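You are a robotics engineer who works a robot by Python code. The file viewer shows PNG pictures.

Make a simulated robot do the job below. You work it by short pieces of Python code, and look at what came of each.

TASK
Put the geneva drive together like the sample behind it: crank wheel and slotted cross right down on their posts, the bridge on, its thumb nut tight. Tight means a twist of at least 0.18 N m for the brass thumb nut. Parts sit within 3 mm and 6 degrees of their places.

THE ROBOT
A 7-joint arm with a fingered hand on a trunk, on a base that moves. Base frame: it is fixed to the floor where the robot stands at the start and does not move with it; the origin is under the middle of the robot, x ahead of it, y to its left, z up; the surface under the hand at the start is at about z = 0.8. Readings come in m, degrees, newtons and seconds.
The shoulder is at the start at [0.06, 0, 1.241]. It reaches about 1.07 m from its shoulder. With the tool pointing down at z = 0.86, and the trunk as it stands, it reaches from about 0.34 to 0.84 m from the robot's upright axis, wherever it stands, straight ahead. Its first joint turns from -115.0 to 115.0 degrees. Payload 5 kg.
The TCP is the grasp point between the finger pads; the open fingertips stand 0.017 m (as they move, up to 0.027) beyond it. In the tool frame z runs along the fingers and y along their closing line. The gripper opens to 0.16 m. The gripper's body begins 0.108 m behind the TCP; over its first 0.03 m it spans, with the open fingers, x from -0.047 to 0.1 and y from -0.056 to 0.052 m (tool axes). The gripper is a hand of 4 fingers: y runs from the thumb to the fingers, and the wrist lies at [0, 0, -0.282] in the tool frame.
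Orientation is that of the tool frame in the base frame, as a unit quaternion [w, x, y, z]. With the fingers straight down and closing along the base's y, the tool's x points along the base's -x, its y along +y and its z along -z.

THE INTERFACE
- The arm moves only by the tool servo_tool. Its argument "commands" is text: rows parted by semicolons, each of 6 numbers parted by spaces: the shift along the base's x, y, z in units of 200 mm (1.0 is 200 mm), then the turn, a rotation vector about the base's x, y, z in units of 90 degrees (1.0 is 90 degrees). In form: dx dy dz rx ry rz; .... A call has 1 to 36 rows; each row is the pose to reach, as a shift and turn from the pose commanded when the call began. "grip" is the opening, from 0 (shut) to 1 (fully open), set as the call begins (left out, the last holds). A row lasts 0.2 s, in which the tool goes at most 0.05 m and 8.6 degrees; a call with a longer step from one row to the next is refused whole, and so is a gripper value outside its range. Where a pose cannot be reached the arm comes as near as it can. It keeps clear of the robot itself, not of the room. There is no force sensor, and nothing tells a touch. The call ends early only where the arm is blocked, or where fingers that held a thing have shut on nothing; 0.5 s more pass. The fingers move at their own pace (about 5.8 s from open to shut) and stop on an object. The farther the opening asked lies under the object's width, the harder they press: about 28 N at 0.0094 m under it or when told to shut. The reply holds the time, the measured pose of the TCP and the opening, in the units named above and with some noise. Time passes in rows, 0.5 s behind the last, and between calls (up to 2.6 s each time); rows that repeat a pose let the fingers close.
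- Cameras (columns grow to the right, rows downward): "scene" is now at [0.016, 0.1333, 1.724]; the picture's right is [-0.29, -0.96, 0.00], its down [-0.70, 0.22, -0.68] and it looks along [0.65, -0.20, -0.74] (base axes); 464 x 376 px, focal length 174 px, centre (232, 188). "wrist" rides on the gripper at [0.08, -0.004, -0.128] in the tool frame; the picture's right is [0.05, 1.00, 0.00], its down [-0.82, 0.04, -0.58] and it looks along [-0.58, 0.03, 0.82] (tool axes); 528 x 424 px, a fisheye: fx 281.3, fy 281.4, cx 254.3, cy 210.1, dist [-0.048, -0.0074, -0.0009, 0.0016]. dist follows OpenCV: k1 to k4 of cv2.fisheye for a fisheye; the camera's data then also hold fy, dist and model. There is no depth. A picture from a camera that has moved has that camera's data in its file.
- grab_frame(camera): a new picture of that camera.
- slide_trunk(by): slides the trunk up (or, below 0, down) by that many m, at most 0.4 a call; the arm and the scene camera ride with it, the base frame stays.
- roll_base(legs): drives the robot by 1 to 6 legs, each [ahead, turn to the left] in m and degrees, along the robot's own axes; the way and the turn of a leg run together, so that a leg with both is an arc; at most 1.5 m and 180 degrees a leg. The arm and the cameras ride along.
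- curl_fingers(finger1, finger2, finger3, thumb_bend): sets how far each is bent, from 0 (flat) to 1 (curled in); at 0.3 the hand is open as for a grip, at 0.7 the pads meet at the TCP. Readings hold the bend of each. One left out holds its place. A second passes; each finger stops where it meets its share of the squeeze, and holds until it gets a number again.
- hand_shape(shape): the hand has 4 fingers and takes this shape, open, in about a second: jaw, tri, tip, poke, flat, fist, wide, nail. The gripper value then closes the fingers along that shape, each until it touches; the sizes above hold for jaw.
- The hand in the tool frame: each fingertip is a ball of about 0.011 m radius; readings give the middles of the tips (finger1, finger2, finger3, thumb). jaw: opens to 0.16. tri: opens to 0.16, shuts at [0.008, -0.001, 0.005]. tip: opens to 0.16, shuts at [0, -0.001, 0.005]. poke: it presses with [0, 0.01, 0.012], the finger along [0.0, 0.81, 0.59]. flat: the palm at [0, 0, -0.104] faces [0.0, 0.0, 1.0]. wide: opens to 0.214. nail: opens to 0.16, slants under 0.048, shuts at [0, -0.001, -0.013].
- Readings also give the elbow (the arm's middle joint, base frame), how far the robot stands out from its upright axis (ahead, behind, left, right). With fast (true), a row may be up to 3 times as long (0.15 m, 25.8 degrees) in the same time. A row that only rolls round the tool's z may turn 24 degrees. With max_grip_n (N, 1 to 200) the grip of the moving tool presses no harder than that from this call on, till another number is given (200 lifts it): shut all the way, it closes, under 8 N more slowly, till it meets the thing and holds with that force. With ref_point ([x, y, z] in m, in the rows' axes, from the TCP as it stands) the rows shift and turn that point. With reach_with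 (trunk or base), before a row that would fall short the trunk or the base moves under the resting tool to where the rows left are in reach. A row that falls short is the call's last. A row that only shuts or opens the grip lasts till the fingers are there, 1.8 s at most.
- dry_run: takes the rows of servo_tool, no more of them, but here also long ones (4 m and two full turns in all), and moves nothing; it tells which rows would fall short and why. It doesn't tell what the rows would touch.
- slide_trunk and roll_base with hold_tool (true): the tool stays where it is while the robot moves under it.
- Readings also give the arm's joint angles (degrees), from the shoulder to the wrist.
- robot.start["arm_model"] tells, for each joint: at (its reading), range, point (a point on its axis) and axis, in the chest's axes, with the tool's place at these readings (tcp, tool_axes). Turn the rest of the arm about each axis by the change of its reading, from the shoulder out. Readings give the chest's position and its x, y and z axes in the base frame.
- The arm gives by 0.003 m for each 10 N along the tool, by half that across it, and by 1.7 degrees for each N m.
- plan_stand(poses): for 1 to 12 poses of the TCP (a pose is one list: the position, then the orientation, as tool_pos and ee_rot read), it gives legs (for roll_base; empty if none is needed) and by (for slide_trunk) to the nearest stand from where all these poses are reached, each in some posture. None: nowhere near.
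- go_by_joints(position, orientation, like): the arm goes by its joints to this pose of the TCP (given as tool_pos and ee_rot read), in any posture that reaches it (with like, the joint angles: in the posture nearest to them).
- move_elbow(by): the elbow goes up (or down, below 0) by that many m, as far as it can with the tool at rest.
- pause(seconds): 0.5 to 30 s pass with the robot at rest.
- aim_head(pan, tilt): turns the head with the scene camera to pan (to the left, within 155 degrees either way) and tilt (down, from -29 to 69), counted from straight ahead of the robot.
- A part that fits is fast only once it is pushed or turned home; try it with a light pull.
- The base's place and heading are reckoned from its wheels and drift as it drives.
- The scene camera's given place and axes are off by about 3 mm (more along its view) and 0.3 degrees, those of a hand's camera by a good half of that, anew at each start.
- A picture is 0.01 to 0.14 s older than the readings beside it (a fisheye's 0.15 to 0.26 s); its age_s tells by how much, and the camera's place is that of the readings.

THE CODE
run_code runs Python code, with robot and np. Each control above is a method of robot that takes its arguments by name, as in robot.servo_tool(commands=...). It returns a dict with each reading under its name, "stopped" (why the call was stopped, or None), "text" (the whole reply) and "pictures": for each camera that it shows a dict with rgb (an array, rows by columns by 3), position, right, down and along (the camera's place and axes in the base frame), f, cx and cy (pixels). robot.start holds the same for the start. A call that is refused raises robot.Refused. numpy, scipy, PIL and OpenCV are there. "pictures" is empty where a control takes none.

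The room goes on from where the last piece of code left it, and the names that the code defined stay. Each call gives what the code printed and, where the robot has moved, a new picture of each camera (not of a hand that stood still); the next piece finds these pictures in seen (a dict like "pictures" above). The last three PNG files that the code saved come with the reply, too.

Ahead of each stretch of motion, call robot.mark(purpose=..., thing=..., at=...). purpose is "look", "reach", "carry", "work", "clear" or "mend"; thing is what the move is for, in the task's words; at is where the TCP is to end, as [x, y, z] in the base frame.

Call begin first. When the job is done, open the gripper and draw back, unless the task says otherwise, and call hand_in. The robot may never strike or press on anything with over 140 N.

Request:
begin()

```text
The code runs in /workdir/runs/start0.
clock: 0.0
tool_pos: [0.5443, 0.039, 1.1]
ee_rot: [-0.001, 0.001, 1.0, 0.0]
grip_width: 0.1601
shape: jaw
bend: [0.3, 0.3, 0.3, 0.3]
fingertips: [[0.0309, 0.0902, 0.0075], [-0.0004, 0.0899, 0.0072], [-0.0304, 0.0903, 0.0076], [-0.0004, -0.0923, 0.0042]]
joint angles: [-8.6, 17.7, -4.5, 111.4, -14.2, 59.6, -102.8]
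elbow: [0.2153, 0.0203, 1.5964]
trunk travel left (down, up): [-0.85, 0.14]
robot x, y, heading: [-0.0, -0.0048, -0.2]
stands out: [0.599, 0.302, 0.345, 0.345]
chest position: [0.0011, 0.0004, 1.2414]
chest axes: [[1.0, 0.0, 0.0], [0.0, 1.0, -0.0001], [0.0, 0.0001, 1.0]]
head pan, tilt: [-17.1, 47.3]
at 0 s; pictures: scene, wrist
```

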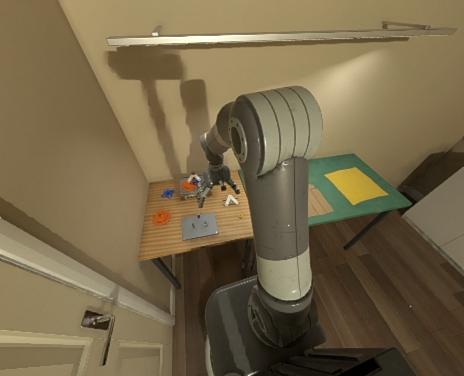

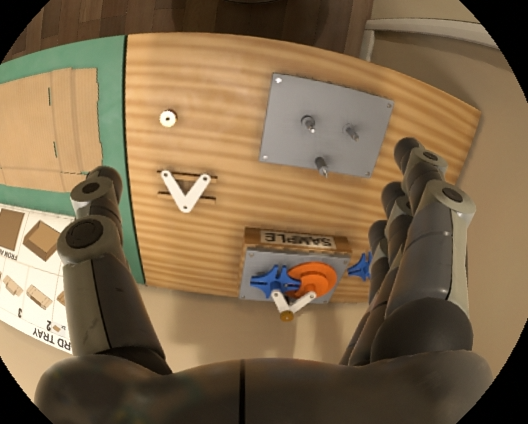

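```python
from PIL import Image
import cv2
print(robot.start.keys())
for k,v in robot.start.items():
    if k not in('pictures','text'): print(k,v)
P=robot.start['pictures']
for c in P:
    print(c,{k:v for k,v in P[c].items() if k!='rgb'})
def crop(p,box,s,name):
    im=Image.fromarray(p['rgb']).crop(box)
    im=im.resize((int(im.width*s),int(im.height*s)),Image.BICUBIC); im.save(name)
crop(P['wrist'],(130,50,420,340),4,'a.png')
crop(P['scene'],(130,150,270,270),8,'b.png')
```

```text
dict_keys(['stopped', 'text', 'clock', 'tool_pos', 'ee_rot', 'grip_width', 'shape', 'bend', 'fingertips', 'joint angles', 'elbow', 'trunk travel left (down, up)', 'robot x, y, heading', 'stands out', 'chest position', 'chest axes', 'head pan, tilt', 'pictures', 'arm_model'])
stopped None
clock 0.0
tool_pos [0.5443, 0.039, 1.1]
ee_rot [-0.001, 0.001, 1.0, 0.0]
grip_width 0.1601
shape jaw
bend [0.3, 0.3, 0.3, 0.3]
fingertips [[0.0309, 0.0902, 0.0075], [-0.0004, 0.0899, 0.0072], [-0.0304, 0.0903, 0.0076], [-0.0004, -0.0923, 0.0042]]
joint angles [-8.6, 17.7, -4.5, 111.4, -14.2, 59.6, -102.8]
elbow [0.2153, 0.0203, 1.5964]
trunk travel left (down, up) [-0.85, 0.14]
robot x, y, heading [-0.0, -0.0048, -0.2]
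stands out [0.599, 0.302, 0.345, 0.345]
chest position [0.0011, 0.0004, 1.2414]
chest axes [[1.0, 0.0, 0.0], [0.0, 1.0, -0.0001], [0.0, 0.0001, 1.0]]
head pan, tilt [-17.1, 47.3]
arm_model {'at': [-8.6, 17.67, -4.53, 111.39, -14.23, 59.63, -102.82], 'range': [[-112.0, 112.0], [-18.0, 155.0], [-147.0, 147.0], [2.0, 147.0], [-164.0, 164.0], [-164.0, 164.0], [-172.0, 172.0]], 'point': [[0.0599, -0.0001, -0.0999], [0.0599, -0.0001, 0.0001], [0.0948, 0.0052, 0.1107], [0.2136, 0.02, 0.3567], [0.336, 0.028, 0.3083], [0.5435, 0.0395, 0.1401], [0.5435, 0.0395, 0.0701]], 'axis': [[0.0, 0.0001, -1.0], [-0.1496, 0.9888, 0.0001], [0.3, 0.0453, 0.9529], [-0.0747, 0.9969, -0.0239], [0.776, 0.0431, -0.6292], [0.1921, 0.8444, -0.5001], [0.0001, 0.0, -1.0]], 'slides': [False, False, False, False, False, False, False], 'tcp': [0.5435, 0.0395, -0.1416], 'tool_axes': [[-1.0, 0.0, -0.0001], [0.0, 1.0, 0.0], [0.0001, 0.0, -1.0]]}
scene {'position': array([0.016 , 0.1333, 1.724 ]), 'right': array([-2.939e-01, -9.558e-01,  1.000e-04]), 'down': array([-0.7028,  0.216 , -0.6778]), 'along': array([ 0.6479, -0.1993, -0.7352]), 'f': 174.3, 'cx': 232.0, 'cy': 188.0, 'age_s': 0.037}
wrist {'position': array([0.4633, 0.0353, 1.2282]), 'right': array([-5.360e-02,  9.986e-01,  5.000e-04]), 'down': array([0.8157, 0.0435, 0.5769]), 'along': array([ 0.576 ,  0.0313, -0.8169]), 'f': 281.3, 'cx': 254.3, 'cy': 210.1, 'fy': 281.4, 'dist': array([-0.048 , -0.0074, -0.0009,  0.0016]), 'model': 'fisheye', 'age_s': 0.217}
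at 0 s; pictures: a.png, b.png
```

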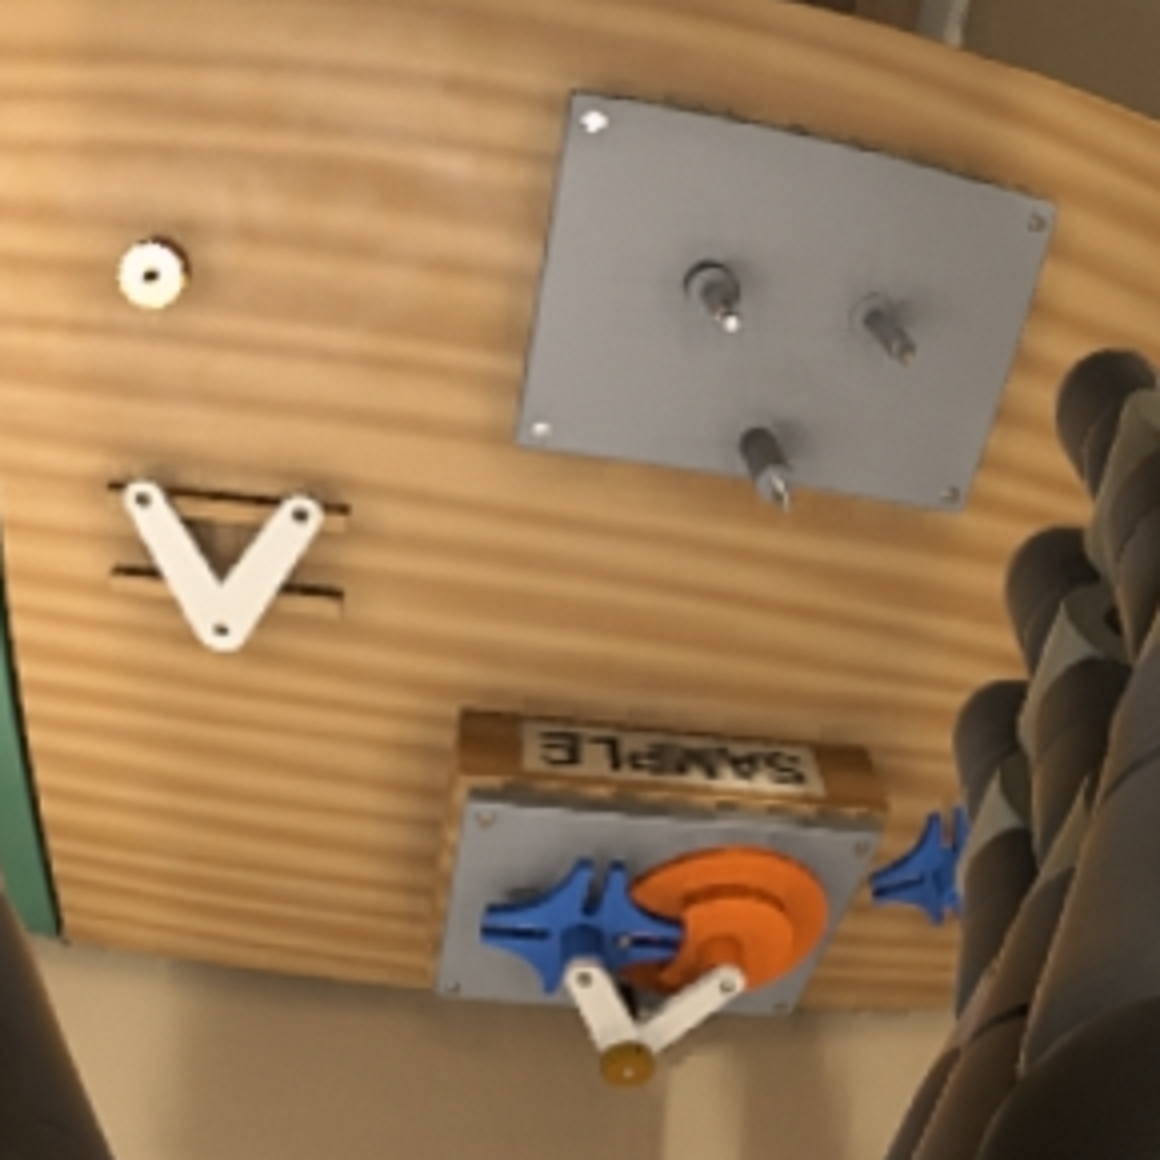

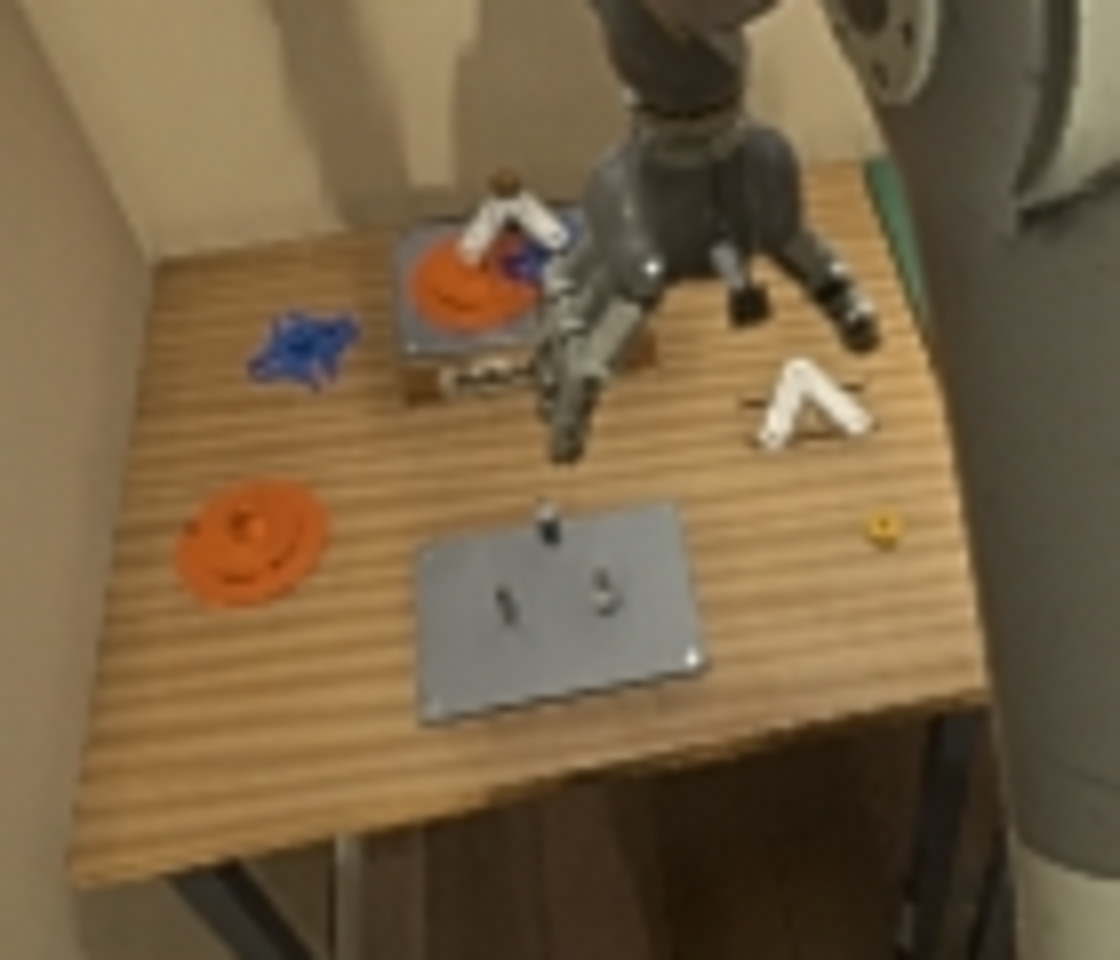

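```python
from scipy.spatial.transform import Rotation as Rot
from scipy.optimize import least_squares
def axes(p): 
    M=np.array([p['right'],p['down'],p['along']]).T
    u,_,vt=np.linalg.svd(M); return u@vt
def ray(p,uv):
    u,v=uv
    if p.get('model')=='fisheye':
        x=(u-p['cx'])/p['f']; y=(v-p['cy'])/p['fy']; td=np.hypot(x,y); t=td;k=p['dist']
        for _ in range(20): t=td/(1+k[0]*t**2+k[1]*t**4+k[2]*t**6+k[3]*t**8)
        d=np.array([x/td*np.sin(t),y/td*np.sin(t),np.cos(t)])
    else:
        d=np.array([(u-p['cx'])/p['f'],(v-p['cy'])/p['f'],1]); d/=np.linalg.norm(d)
    return axes(p)@d
def proj(p,X):
    X=np.asarray(X,float); c=(X-p['position'])@axes(p)
    if p.get('model')=='fisheye':
        r=np.hypot(c[...,0],c[...,1])+1e-12; t=np.arctan2(r,c[...,2]);k=p['dist']
        td=t*(1+k[0]*t**2+k[1]*t**4+k[2]*t**6+k[3]*t**8)
        return np.stack([p['cx']+p['f']*td*c[...,0]/r,p['cy']+p['fy']*td*c[...,1]/r],-1)
    return np.stack([p['cx']+p['f']*c[...,0]/c[...,2],p['cy']+p['f']*c[...,1]/c[...,2]],-1)
def onz(p,uv,z):
    d=ray(p,uv); return p['position']+d*(z-p['position'][2])/d[2]
def tri(obs):
    A=np.zeros((3,3));b=np.zeros(3)
    for p,uv in obs:
        d=ray(p,uv);M=np.eye(3)-np.outer(d,d);A+=M;b+=M@p['position']
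    X=np.linalg.solve(A,b)
    X=least_squares(lambda X:np.concatenate([proj(p,X)-uv for p,uv in obs]),X).x
    return X.round(4),[ (proj(p,X)-uv).round(1) for p,uv in obs]
def avg(cam,n=6):
    ps=[robot.grab_frame(camera=cam)['pictures'][cam] for _ in range(n)]
    p=dict(ps[-1]); p['rgb']=np.mean([q['rgb'].astype(float) for q in ps],0).round().astype(np.uint8)
    for k in('position','right','down','along'): p[k]=np.mean([q[k] for q in ps],0)
    return p
def ortho(p,c,half,z,name=None,N=900,grid=0.01):
    # picture: up=+x, left=+y
    s=2*half/N
    j,i=np.meshgrid(np.arange(N),np.arange(N))
    X=np.stack([c[0]+half-i*s,c[1]+half-j*s,np.full(i.shape,z)],-1)
    uv=proj(p,X).astype(np.float32)
    im=cv2.remap(p['rgb'],uv[...,0],uv[...,1],cv2.INTER_CUBIC)
    if grid:
        for g in np.arange(np.ceil((c[0]-half)/grid),(c[0]+half)/grid):
            r=int(round((c[0]+half-g*grid)/s)); cv2.line(im,(0,r),(10,r),(255,255,255),1); cv2.putText(im,'%d'%round(g*grid*1000),(12,r+4),0,.4,(255,255,255),1)
        for g in np.arange(np.ceil((c[1]-half)/grid),(c[1]+half)/grid):
            r=int(round((c[1]+half-g*grid)/s)); cv2.line(im,(r,0),(r,10),(255,255,255),1); cv2.putText(im,'%d'%round(g*grid*1000),(r-12,22),0,.4,(255,255,255),1)
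    if name: Image.fromarray(im).save(name)
    return im
def zoom(p,box,s,name,pts=None,lines=None,gain=1):
    x0,y0,x1,y1=box
    M=np.array([[1/s,0,x0],[0,1/s,y0]],float)
    im=cv2.warpAffine(p['rgb'],M,(int((x1-x0)*s),int((y1-y0)*s)),flags=cv2.INTER_CUBIC|cv2.WARP_INVERSE_MAP)
    if gain!=1: im=(255*(im/255.)**(1/gain)).astype(np.uint8)
    st=10 if s>=4 else 20
    for x in range(int(np.ceil(x0/st))*st,int(x1),st):
        X=int((x-x0)*s);cv2.line(im,(X,0),(X,8),(255,255,0),1);cv2.putText(im,str(x),(X-12,20),0,.4,(255,255,0),1)
    for y in range(int(np.ceil(y0/st))*st,int(y1),st):
        Y=int((y-y0)*s);cv2.line(im,(0,Y),(8,Y),(255,255,0),1);cv2.putText(im,str(y),(10,Y+4),0,.4,(255,255,0),1)
    if pts is not None:
        for q in proj(p,np.array(pts)):
            cv2.drawMarker(im,(int(round((q[0]-x0)*s)),int(round((q[1]-y0)*s))),(0,255,0),cv2.MARKER_CROSS,10,1)
    if lines is not None:
        for L in lines:
            q=(proj(p,np.array(L))-[x0,y0])*s
            cv2.polylines(im,[(q*16).round().astype(np.int32)],False,(0,255,0),1,cv2.LINE_AA,4)
    Image.fromarray(im).save(name)
W0=avg('wrist',8);S0=avg('scene',8)
print(W0['position'],S0['position'])
zoom(W0,(250,60,400,190),7,'a.png')
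zoom(W0,(230,220,380,330),7,'b.png')
zoom(S0,(140,165,250,250),10,'c.png')
r=robot.grab_frame(camera='scene');print(r['text'])
```

```text
[0.4633 0.0353 1.2282] [0.016  0.1333 1.724 ]
taken
at 0 s; pictures: a.png, b.png, c.png
```

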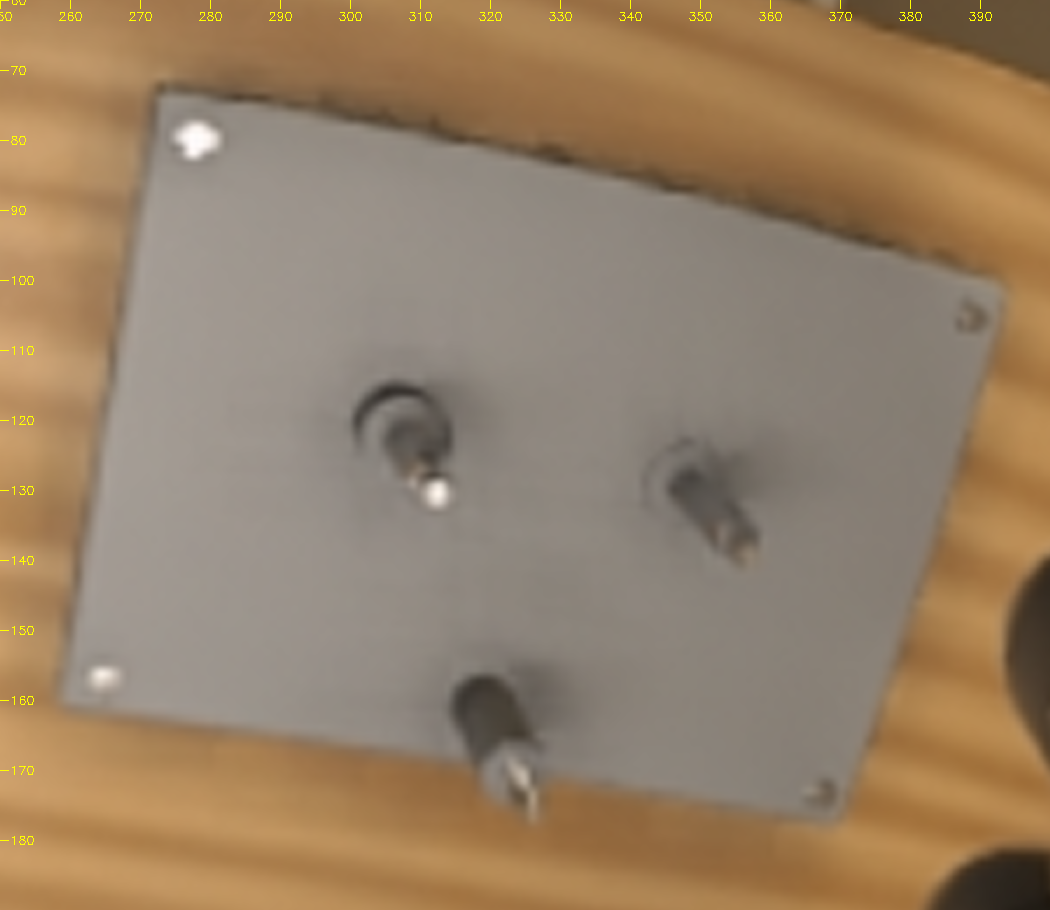

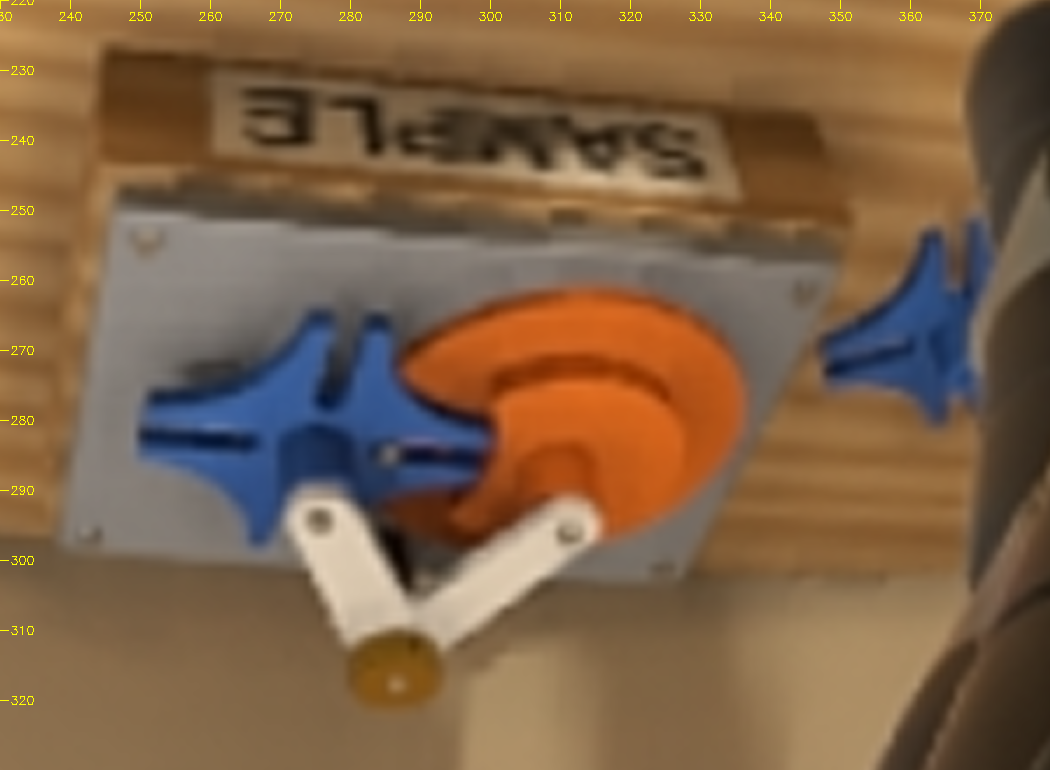

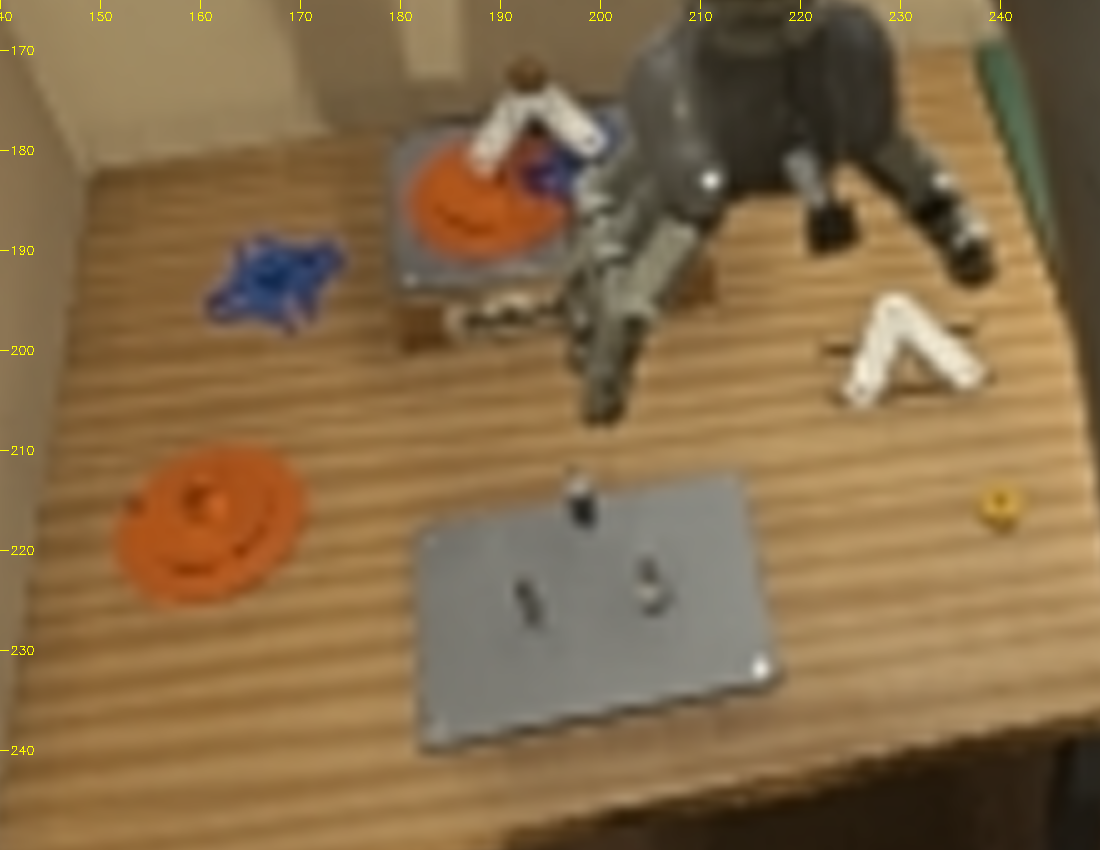

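```python
for n,a,b in [('screw NR',(278.1,79.8),(216.1,231.7)),('screw NL',(388.6,105.2),(183.7,237.7)),('screwFL',(367.2,173.2),(183.2,219.1)),('nut',(167.5,118.5),(240,215.3)),
 ('pillar top',(323,171.5),(197.8,213.8)),('postR top',(312.3,130.3),(204.8,221)),('postL top',(355.8,138.6),(192.3,223)),('sample nut',(286.6,317.6),(192.6,171.7)),('sample L',(311.4,295.8),(188.3,181)),('sample R',(275.6,294),(199.2,179)),
 ('sample screw NL',(345,261.7),(181.1,192.9)),('bridge apex',(185,207),(229.6,195.7)),('bridge L',(204.6,178),(226,204.5)),('bridge R',(165.2,174),(237.1,202.7))]:
    print(n,tri([(W0,a),(S0,b)]))
ortho(W0,(0.65,0.1),0.28,0.805,'a.png',1100,0.05)
ortho(S0,(0.65,0.18),0.32,0.805,'b.png',1100,0.05)
ortho(W0,(0.87,0.12),0.1,0.87,'c.png',1000,0.01)
```

```text
screw NR (array([0.5237, 0.0744, 0.8022]), [array([-0., -0.]), array([-0., -0.])])
screw NL (array([0.5374, 0.259 , 0.8098]), [array([-0., -0.]), array([-0.1, -0.1])])
screwFL (array([0.6692, 0.2498, 0.8053]), [array([-0.1, -0.2]), array([-0.4, -0.5])])
nut (array([ 0.5907, -0.0974,  0.8026]), [array([ 0.1, -0. ]), array([ 0.2, -0.1])])
pillar top (array([0.6589, 0.1563, 0.8348]), [array([-0.1, -0.1]), array([-0.3, -0.3])])
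postR top (array([0.5871, 0.1256, 0.8471]), [array([-0.1, -0.1]), array([-0.3, -0.2])])
postL top (array([0.5924, 0.1951, 0.8477]), [array([0., 0.]), array([0.1, 0.1])])
sample nut (array([0.9648, 0.1304, 0.9047]), [array([-0.1,  0.1]), array([-0.1,  0.3])])
sample L (array([0.8896, 0.1691, 0.9023]), [array([ 0. , -0.1]), array([ 0.1, -0.4])])
sample R (array([0.8804, 0.0977, 0.9052]), [array([-0.,  0.]), array([-0.,  0.])])
sample screw NL (array([0.832 , 0.2311, 0.8648]), [array([ 0. , -0.1]), array([-0. , -0.3])])
bridge apex (array([ 0.7625, -0.0787,  0.8037]), [array([-0.,  0.]), array([-0.,  0.])])
bridge L (array([ 0.7055, -0.04  ,  0.7922]), [array([0.1, 0. ]), array([ 0.5, -0.1])])
bridge R (array([ 0.7001, -0.1142,  0.7906]), [array([ 0., -0.]), array([ 0.1, -0.1])])
at 0 s; pictures: a.png, b.png, c.png
```

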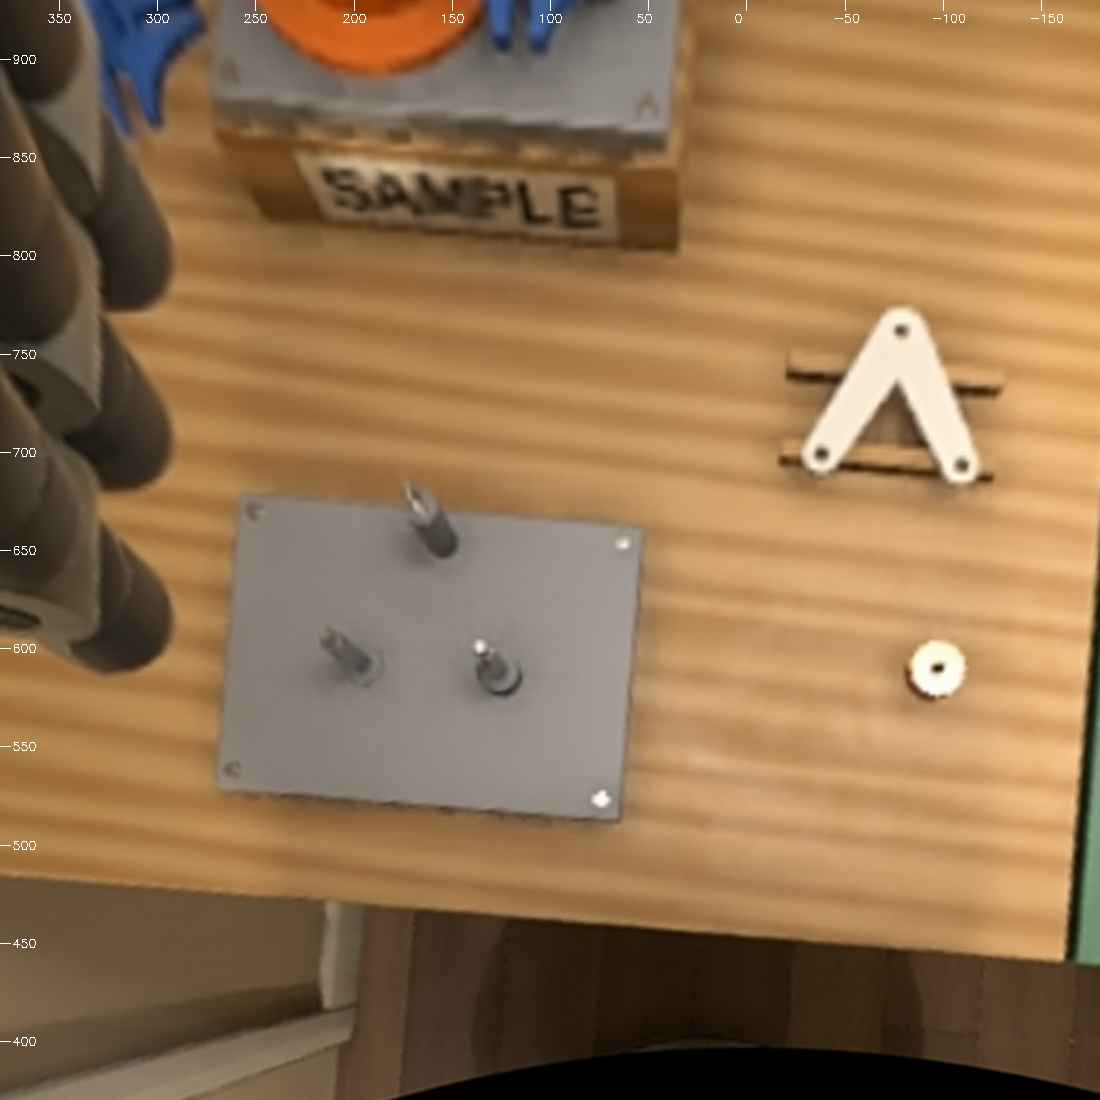

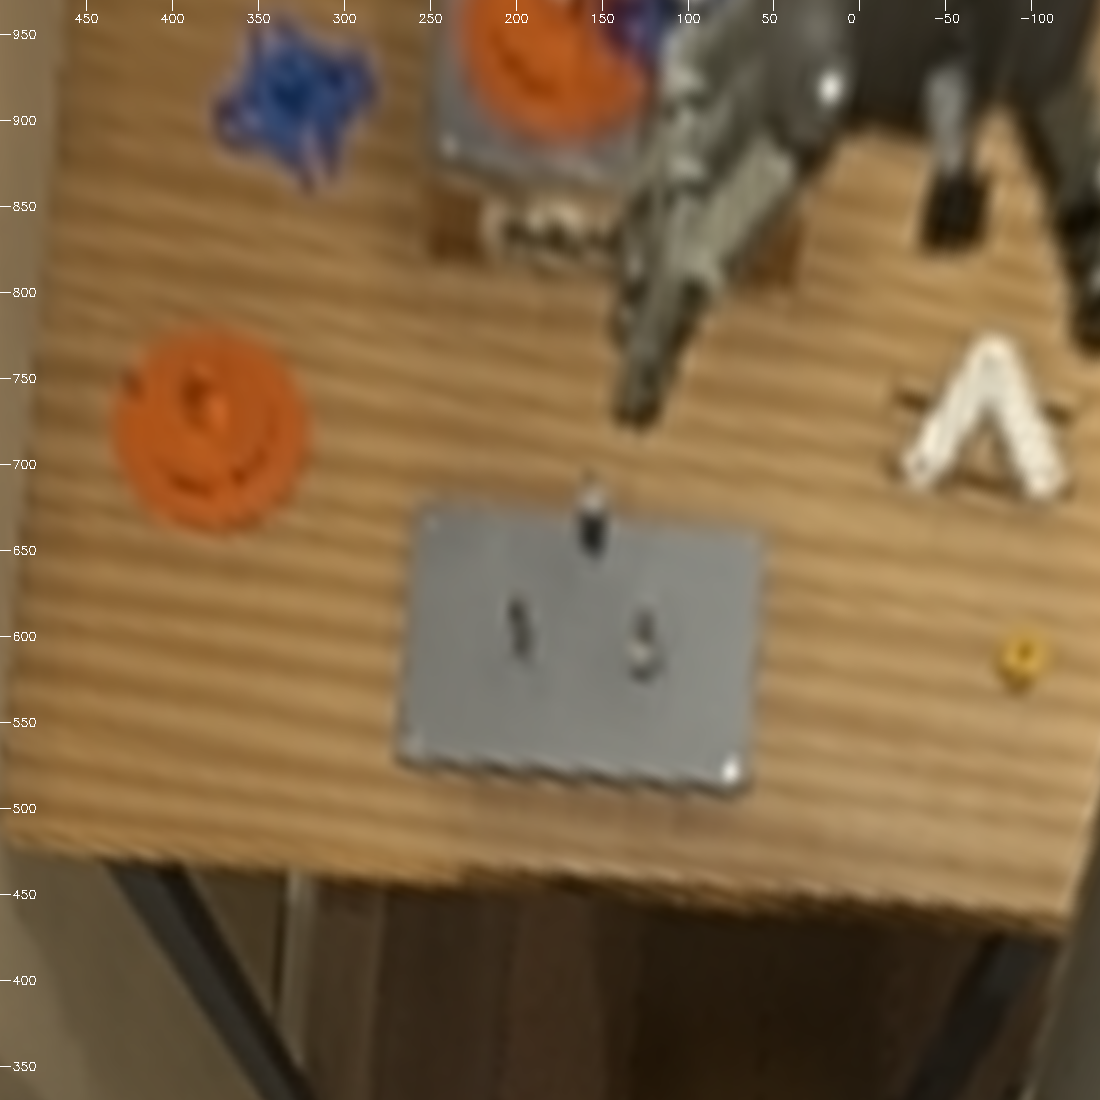

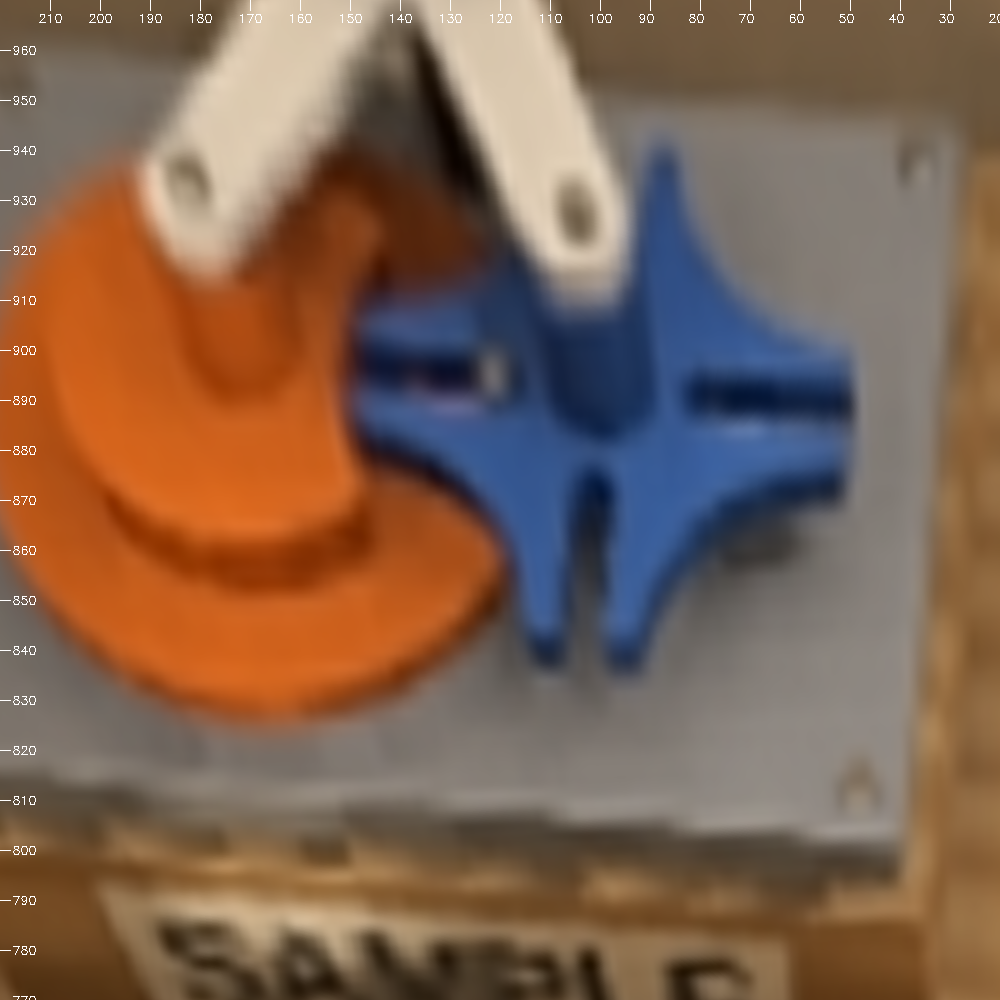

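```python
R0=Rot.from_matrix(np.diag([-1,1,-1.]))
def Ryaw(d): return Rot.from_euler('z',d,degrees=True)*R0
def wxyz(R): q=R.as_quat(); return [float(q[3]),float(q[0]),float(q[1]),float(q[2])]
def fromq(q): return Rot.from_quat([q[1],q[2],q[3],q[0]])
poses=[[.72,.378,.83]+wxyz(Ryaw(70)),[.592,.195,.84]+wxyz(Ryaw(-84)),[.905,.328,.82]+wxyz(Ryaw(0)),[.905,.328,.92]+wxyz(Ryaw(0)),[.587,.125,.84]+wxyz(Ryaw(0)),[.73,-.08,.81]+wxyz(Ryaw(-90)),[.59,-.097,.81]+wxyz(Ryaw(0))]
print(robot.plan_stand(poses=poses)['text'])
zoom(S0,(120,200,340,376),5,'a.png',gain=1.8)
zoom(S0,(0,0,464,376),2.4,'b.png',gain=1.2)
zoom(S0,(145,183,180,230),22,'c.png',gain=1)
```

```text
legs: [[0.0, 33.7], [0.2704, 0.0], [0.0, -33.7]]
by: 0.0
at 0 s; pictures: scene, wrist, a.png, b.png, c.png
```

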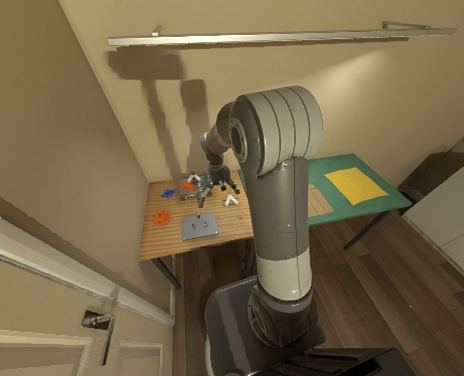

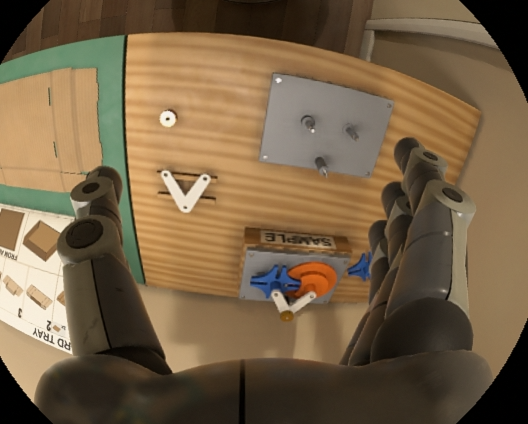

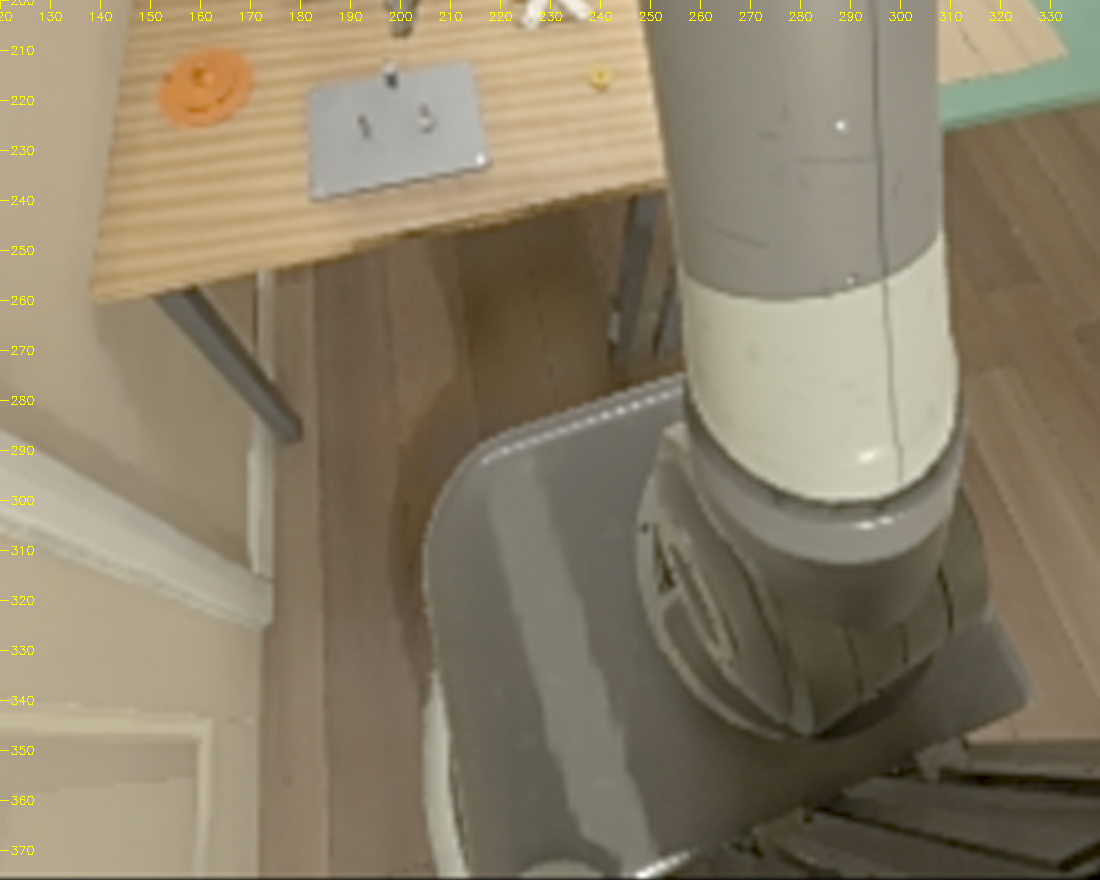

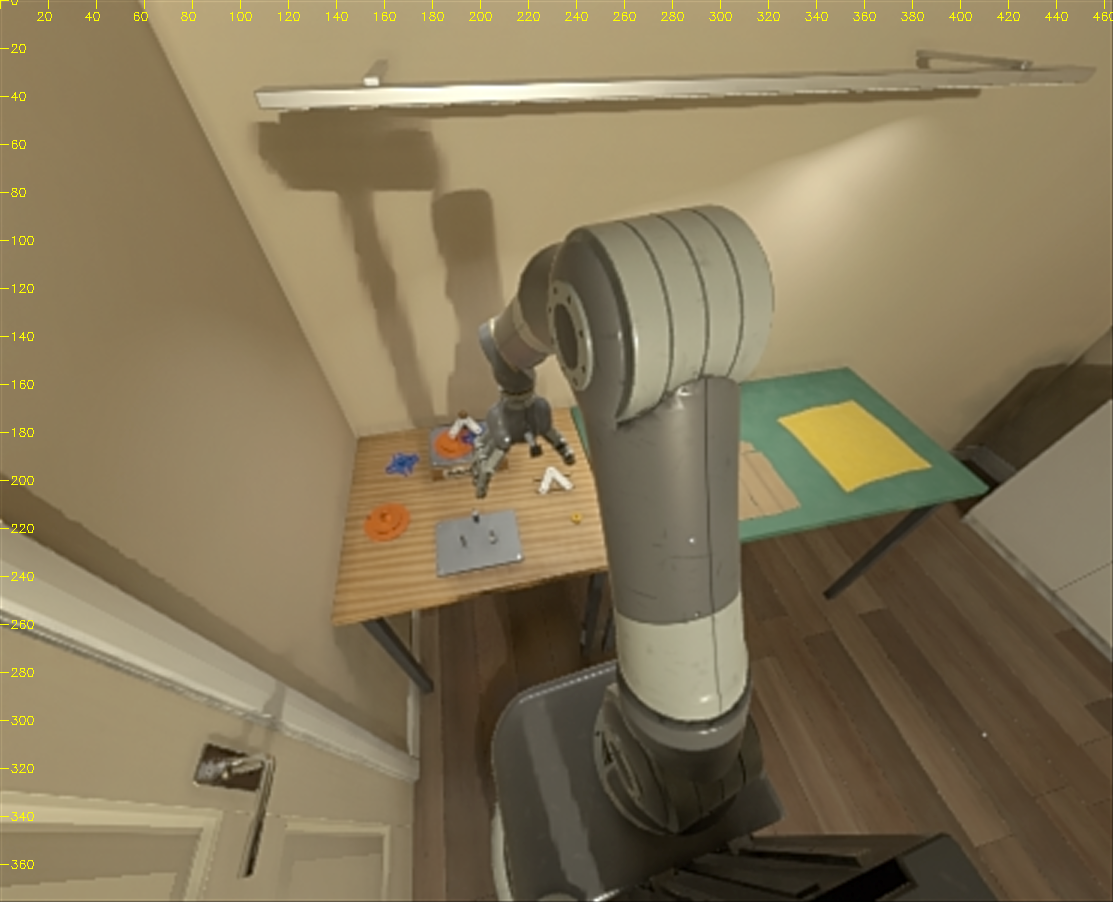

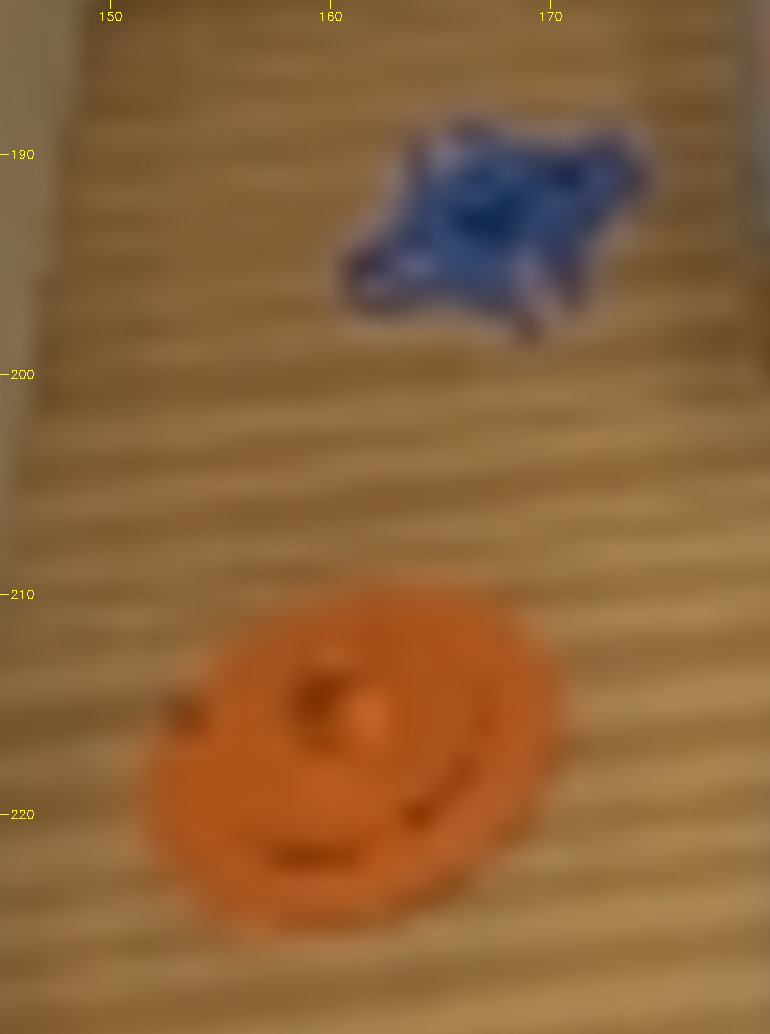

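```python
for n,uv,z in [('legL',(178,288.5),0),('legR',(244,273),0),('leg2',(253,271),0),('wall',(174.5,322),0),('wall',(175,256),0),('tabl BL',(149,182.3),.8),('tab BR',(237.5,169.5),.8),('tab FL',(138.5,260),.8)]:
    print(n,onz(S0,uv,z).round(3))
for z in (0.2,0.25,0.3,0.35):
    print(z,[onz(S0,uv,z).round(3)[:2] for uv in [(256,274.5),(235,281),(217,288),(208,297),(204.5,312),(205,340),(207,370)]])
print(robot.plan_stand(poses=[[.905,.328,.82]+wxyz(Ryaw(0))])['text'])
p0=np.array(robot.start['tool_pos'])
for dx in (0.1,0.13,0.15,0.17):
  for tilt in (0,-10):
    d=(np.array([.905-dx,.328,.825])-p0)/.2
    r=robot.dry_run(commands='%f %f %f 0 %f 0'%(*d,tilt/90))
    print(dx,tilt,r['text'])
```

```text
legL [0.527 0.472 0.   ]
legR [ 0.477 -0.125  0.   ]
leg2 [ 0.469 -0.211 -0.   ]
wall [0.297 0.52  0.   ]
wall [0.826 0.474 0.   ]
tabl BL [1.067 0.456 0.8  ]
tab BR [ 1.01  -0.218  0.8  ]
tab FL [0.485 0.5   0.8  ]
0.2 [array([ 0.384, -0.185]), array([ 0.388, -0.006]), array([0.382, 0.143]), array([0.343, 0.222]), array([0.259, 0.265]), array([0.109, 0.291]), array([-0.03 ,  0.306])]
0.25 [array([ 0.372, -0.174]), array([ 0.376, -0.002]), array([0.37 , 0.142]), array([0.332, 0.219]), array([0.251, 0.261]), array([0.106, 0.286]), array([-0.029,  0.3  ])]
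0.3 [array([ 0.36 , -0.164]), array([0.364, 0.003]), array([0.358, 0.142]), array([0.322, 0.216]), array([0.243, 0.256]), array([0.102, 0.281]), array([-0.027,  0.295])]
0.35 [array([ 0.348, -0.154]), array([0.352, 0.007]), array([0.346, 0.142]), array([0.311, 0.213]), array([0.235, 0.252]), array([0.099, 0.275]), array([-0.026,  0.289])]
legs: [[0.0, 33.7], [0.2704, 0.0], [0.0, -33.7]]
by: -0.1
0.1 0 would fall short: row 1 (row 1: the arm is stretched; short by 0.049 m and 0.0 degrees; no clear posture reaches the last pose from here; it does with the base 0.1 m ahead and 0.0 to the left and the trunk moved by -0.15; it does with the tool turned by [21.0, -21.0, 0.0] degrees about the base axes; with reach_with the robot looks for a place from which the rows are in reach)
fingertips at the last pose, as now bent (base frame): [[0.774, 0.419, 0.818], [0.804, 0.419, 0.818], [0.834, 0.419, 0.818], [0.804, 0.237, 0.821]]
0.1 -10 every row is in reach
fingertips at the last pose, as now bent (base frame): [[0.776, 0.419, 0.813], [0.805, 0.419, 0.818], [0.835, 0.419, 0.823], [0.805, 0.237, 0.821]]
0.13 0 would fall short: row 1 (row 1: the arm is stretched; short by 0.017 m and 0.0 degrees; no clear posture reaches the last pose from here; it does with the base 0.1 m ahead and 0.0 to the left; it does with the tool turned by [21.0, -21.0, 0.0] degrees about the base axes; with reach_with the robot looks for a place from which the rows are in reach)
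fingertips at the last pose, as now bent (base frame): [[0.744, 0.419, 0.818], [0.774, 0.419, 0.818], [0.804, 0.419, 0.818], [0.774, 0.237, 0.821]]
0.13 -10 every row is in reach
fingertips at the last pose, as now bent (base frame): [[0.746, 0.419, 0.813], [0.775, 0.419, 0.818], [0.805, 0.419, 0.823], [0.775, 0.237, 0.821]]
0.15 0 every row is in reach
fingertips at the last pose, as now bent (base frame): [[0.724, 0.419, 0.818], [0.754, 0.419, 0.818], [0.784, 0.419, 0.818], [0.754, 0.237, 0.821]]
0.15 -10 every row is in reach
fingertips at the last pose, as now bent (base frame): [[0.726, 0.419, 0.813], [0.755, 0.419, 0.818], [0.785, 0.419, 0.823], [0.755, 0.237, 0.821]]
0.17 0 every row is in reach
fingertips at the last pose, as now bent (base frame): [[0.704, 0.419, 0.818], [0.734, 0.419, 0.818], [0.764, 0.419, 0.818], [0.734, 0.237, 0.821]]
0.17 -10 every row is in reach
fingertips at the last pose, as now bent (base frame): [[0.706, 0.419, 0.813], [0.735, 0.419, 0.818], [0.765, 0.419, 0.823], [0.735, 0.237, 0.821]]
at 0 s; pictures: scene, wrist
```

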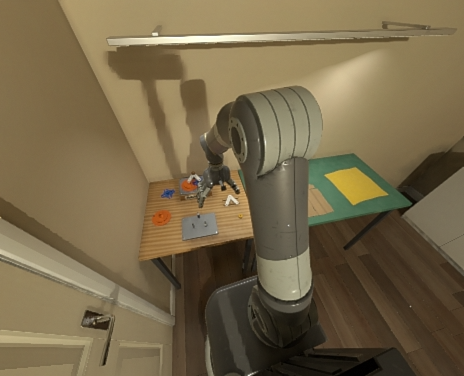

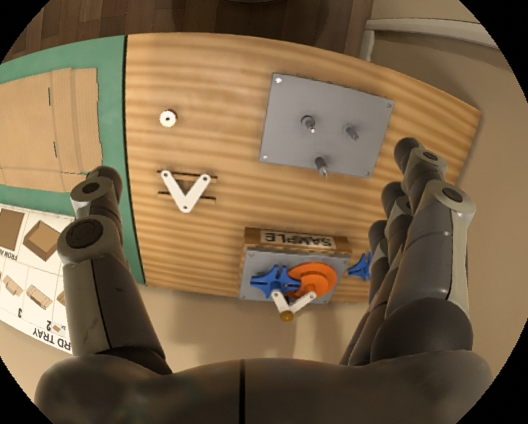

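```python
robot.mark(purpose='reach',thing='crank wheel',at=[0.687,0.132,1.1])
r=robot.roll_base(legs=[[0,34]],hold_tool=True);print(r['text'])
if not r['stopped']:
    r=robot.roll_base(legs=[[0.168,0]]);print(r['text'])
last=r
```

```text
clock: 5.7
tool_pos: [0.5436, 0.0425, 1.0994]
ee_rot: [-0.002, -0.004, 1.0, 0.001]
grip_width: 0.1601
shape: jaw
bend: [0.3, 0.3, 0.3, 0.3]
fingertips: [[0.0309, 0.0902, 0.0075], [0.0003, 0.0901, 0.0068], [-0.0296, 0.0897, 0.0057], [-0.0004, -0.0923, 0.0042]]
joint angles: [18.1, 19.6, -18.0, 109.6, -8.7, 60.9, -112.3]
elbow: [0.212, 0.0678, 1.5935]
trunk travel left (down, up): [-0.85, 0.14]
robot x, y, heading: [-0.0009, -0.0023, 34.6]
stands out: [0.564, 0.302, 0.345, 0.368]
chest position: [0.0011, 0.0004, 1.2414]
chest axes: [[0.8254, 0.5646, -0.0001], [-0.5646, 0.8254, 0.0], [0.0001, 0.0001, 1.0]]
head pan, tilt: [-17.1, 47.3]
clock: 7.5
tool_pos: [0.6814, 0.1375, 1.0993]
ee_rot: [-0.002, -0.004, 1.0, 0.001]
grip_width: 0.1601
shape: jaw
bend: [0.3, 0.3, 0.3, 0.3]
fingertips: [[0.0302, 0.0899, 0.0063], [0.0003, 0.0901, 0.0068], [-0.0296, 0.0897, 0.0057], [-0.0004, -0.0923, 0.0042]]
joint angles: [18.1, 19.7, -18.0, 109.6, -8.7, 60.9, -112.2]
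elbow: [0.3502, 0.1609, 1.5899]
trunk travel left (down, up): [-0.85, 0.14]
robot x, y, heading: [0.1396, 0.0883, 34.5]
stands out: [0.564, 0.302, 0.345, 0.368]
chest position: [0.1374, 0.0929, 1.2421]
chest axes: [[0.8248, 0.5654, 0.0004], [-0.5654, 0.8248, 0.0], [-0.0003, -0.0002, 1.0]]
head pan, tilt: [-17.1, 47.3]
at 8 s; pictures: scene, wrist
```

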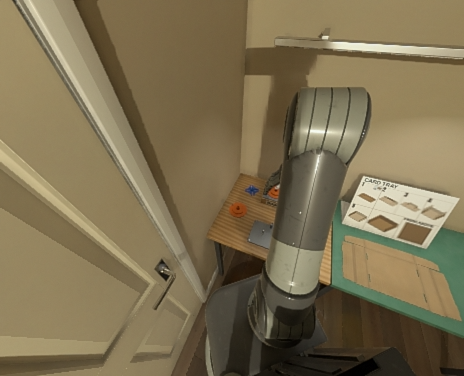

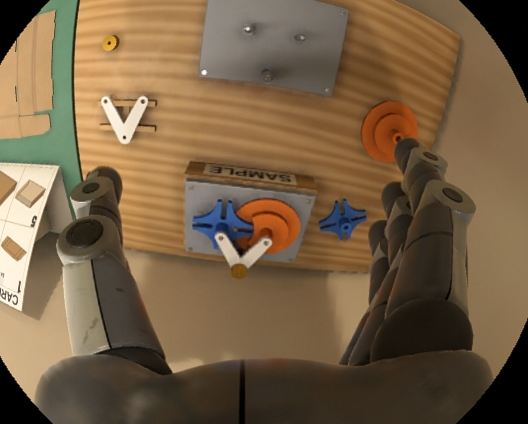

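```python
W1=avg('wrist',8);S1=avg('scene',8)
print(W1['position'],seen['wrist']['position'],last['pictures']['wrist']['position'])
def camtool(p,r):
    R=fromq(r['ee_rot']); return R.inv().apply(p['position']-r['tool_pos']).round(4), (R.inv().as_matrix()@axes(p)).round(4)
print(camtool(W0,robot.start),camtool(W1,last))
zoom(W1,(190,0,350,110),7,'a.png')
zoom(W1,(175,160,325,290),7,'b.png')
zoom(W1,(305,90,435,250),7,'c.png')
```

```text
Traceback (most recent call last):
  File "code7", line 3, in <module>
    print(W1['position'],seen['wrist']['position'],last['pictures']['wrist']['position'])
                                                   ~~~~~~~~~~~~~~~~^^^^^^^^^
KeyError: 'wrist'
at 8 s; pictures: none, as the robot has not moved
```

```python
print(W1['position'],seen['wrist']['position'])
def camtool(p,r):
    R=fromq(r['ee_rot']); return R.inv().apply(p['position']-r['tool_pos']).round(4), (R.inv().as_matrix()@axes(p)).round(4)
print(camtool(W0,robot.start),camtool(W1,last))
print(robot.grab_frame(camera='wrist').keys())
zoom(W1,(190,0,350,110),7,'a.png')
zoom(W1,(175,160,325,290),7,'b.png')
zoom(W1,(305,90,435,250),7,'c.png')
```

```text
[0.6019 0.1327 1.2296] [0.6019 0.1327 1.2296]
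(array([ 0.0812, -0.0039, -0.128 ]), array([[ 5.560e-02, -8.144e-01, -5.776e-01],
       [ 9.985e-01,  4.510e-02,  3.250e-02],
       [-4.000e-04, -5.785e-01,  8.157e-01]])) (array([ 0.0801, -0.0039, -0.13  ]), array([[ 0.0521, -0.8144, -0.5779],
       [ 0.9986,  0.0431,  0.0292],
       [ 0.0011, -0.5786,  0.8156]]))
dict_keys(['stopped', 'text', 'taken', 'pictures'])
at 8 s; pictures: a.png, b.png, c.png
```

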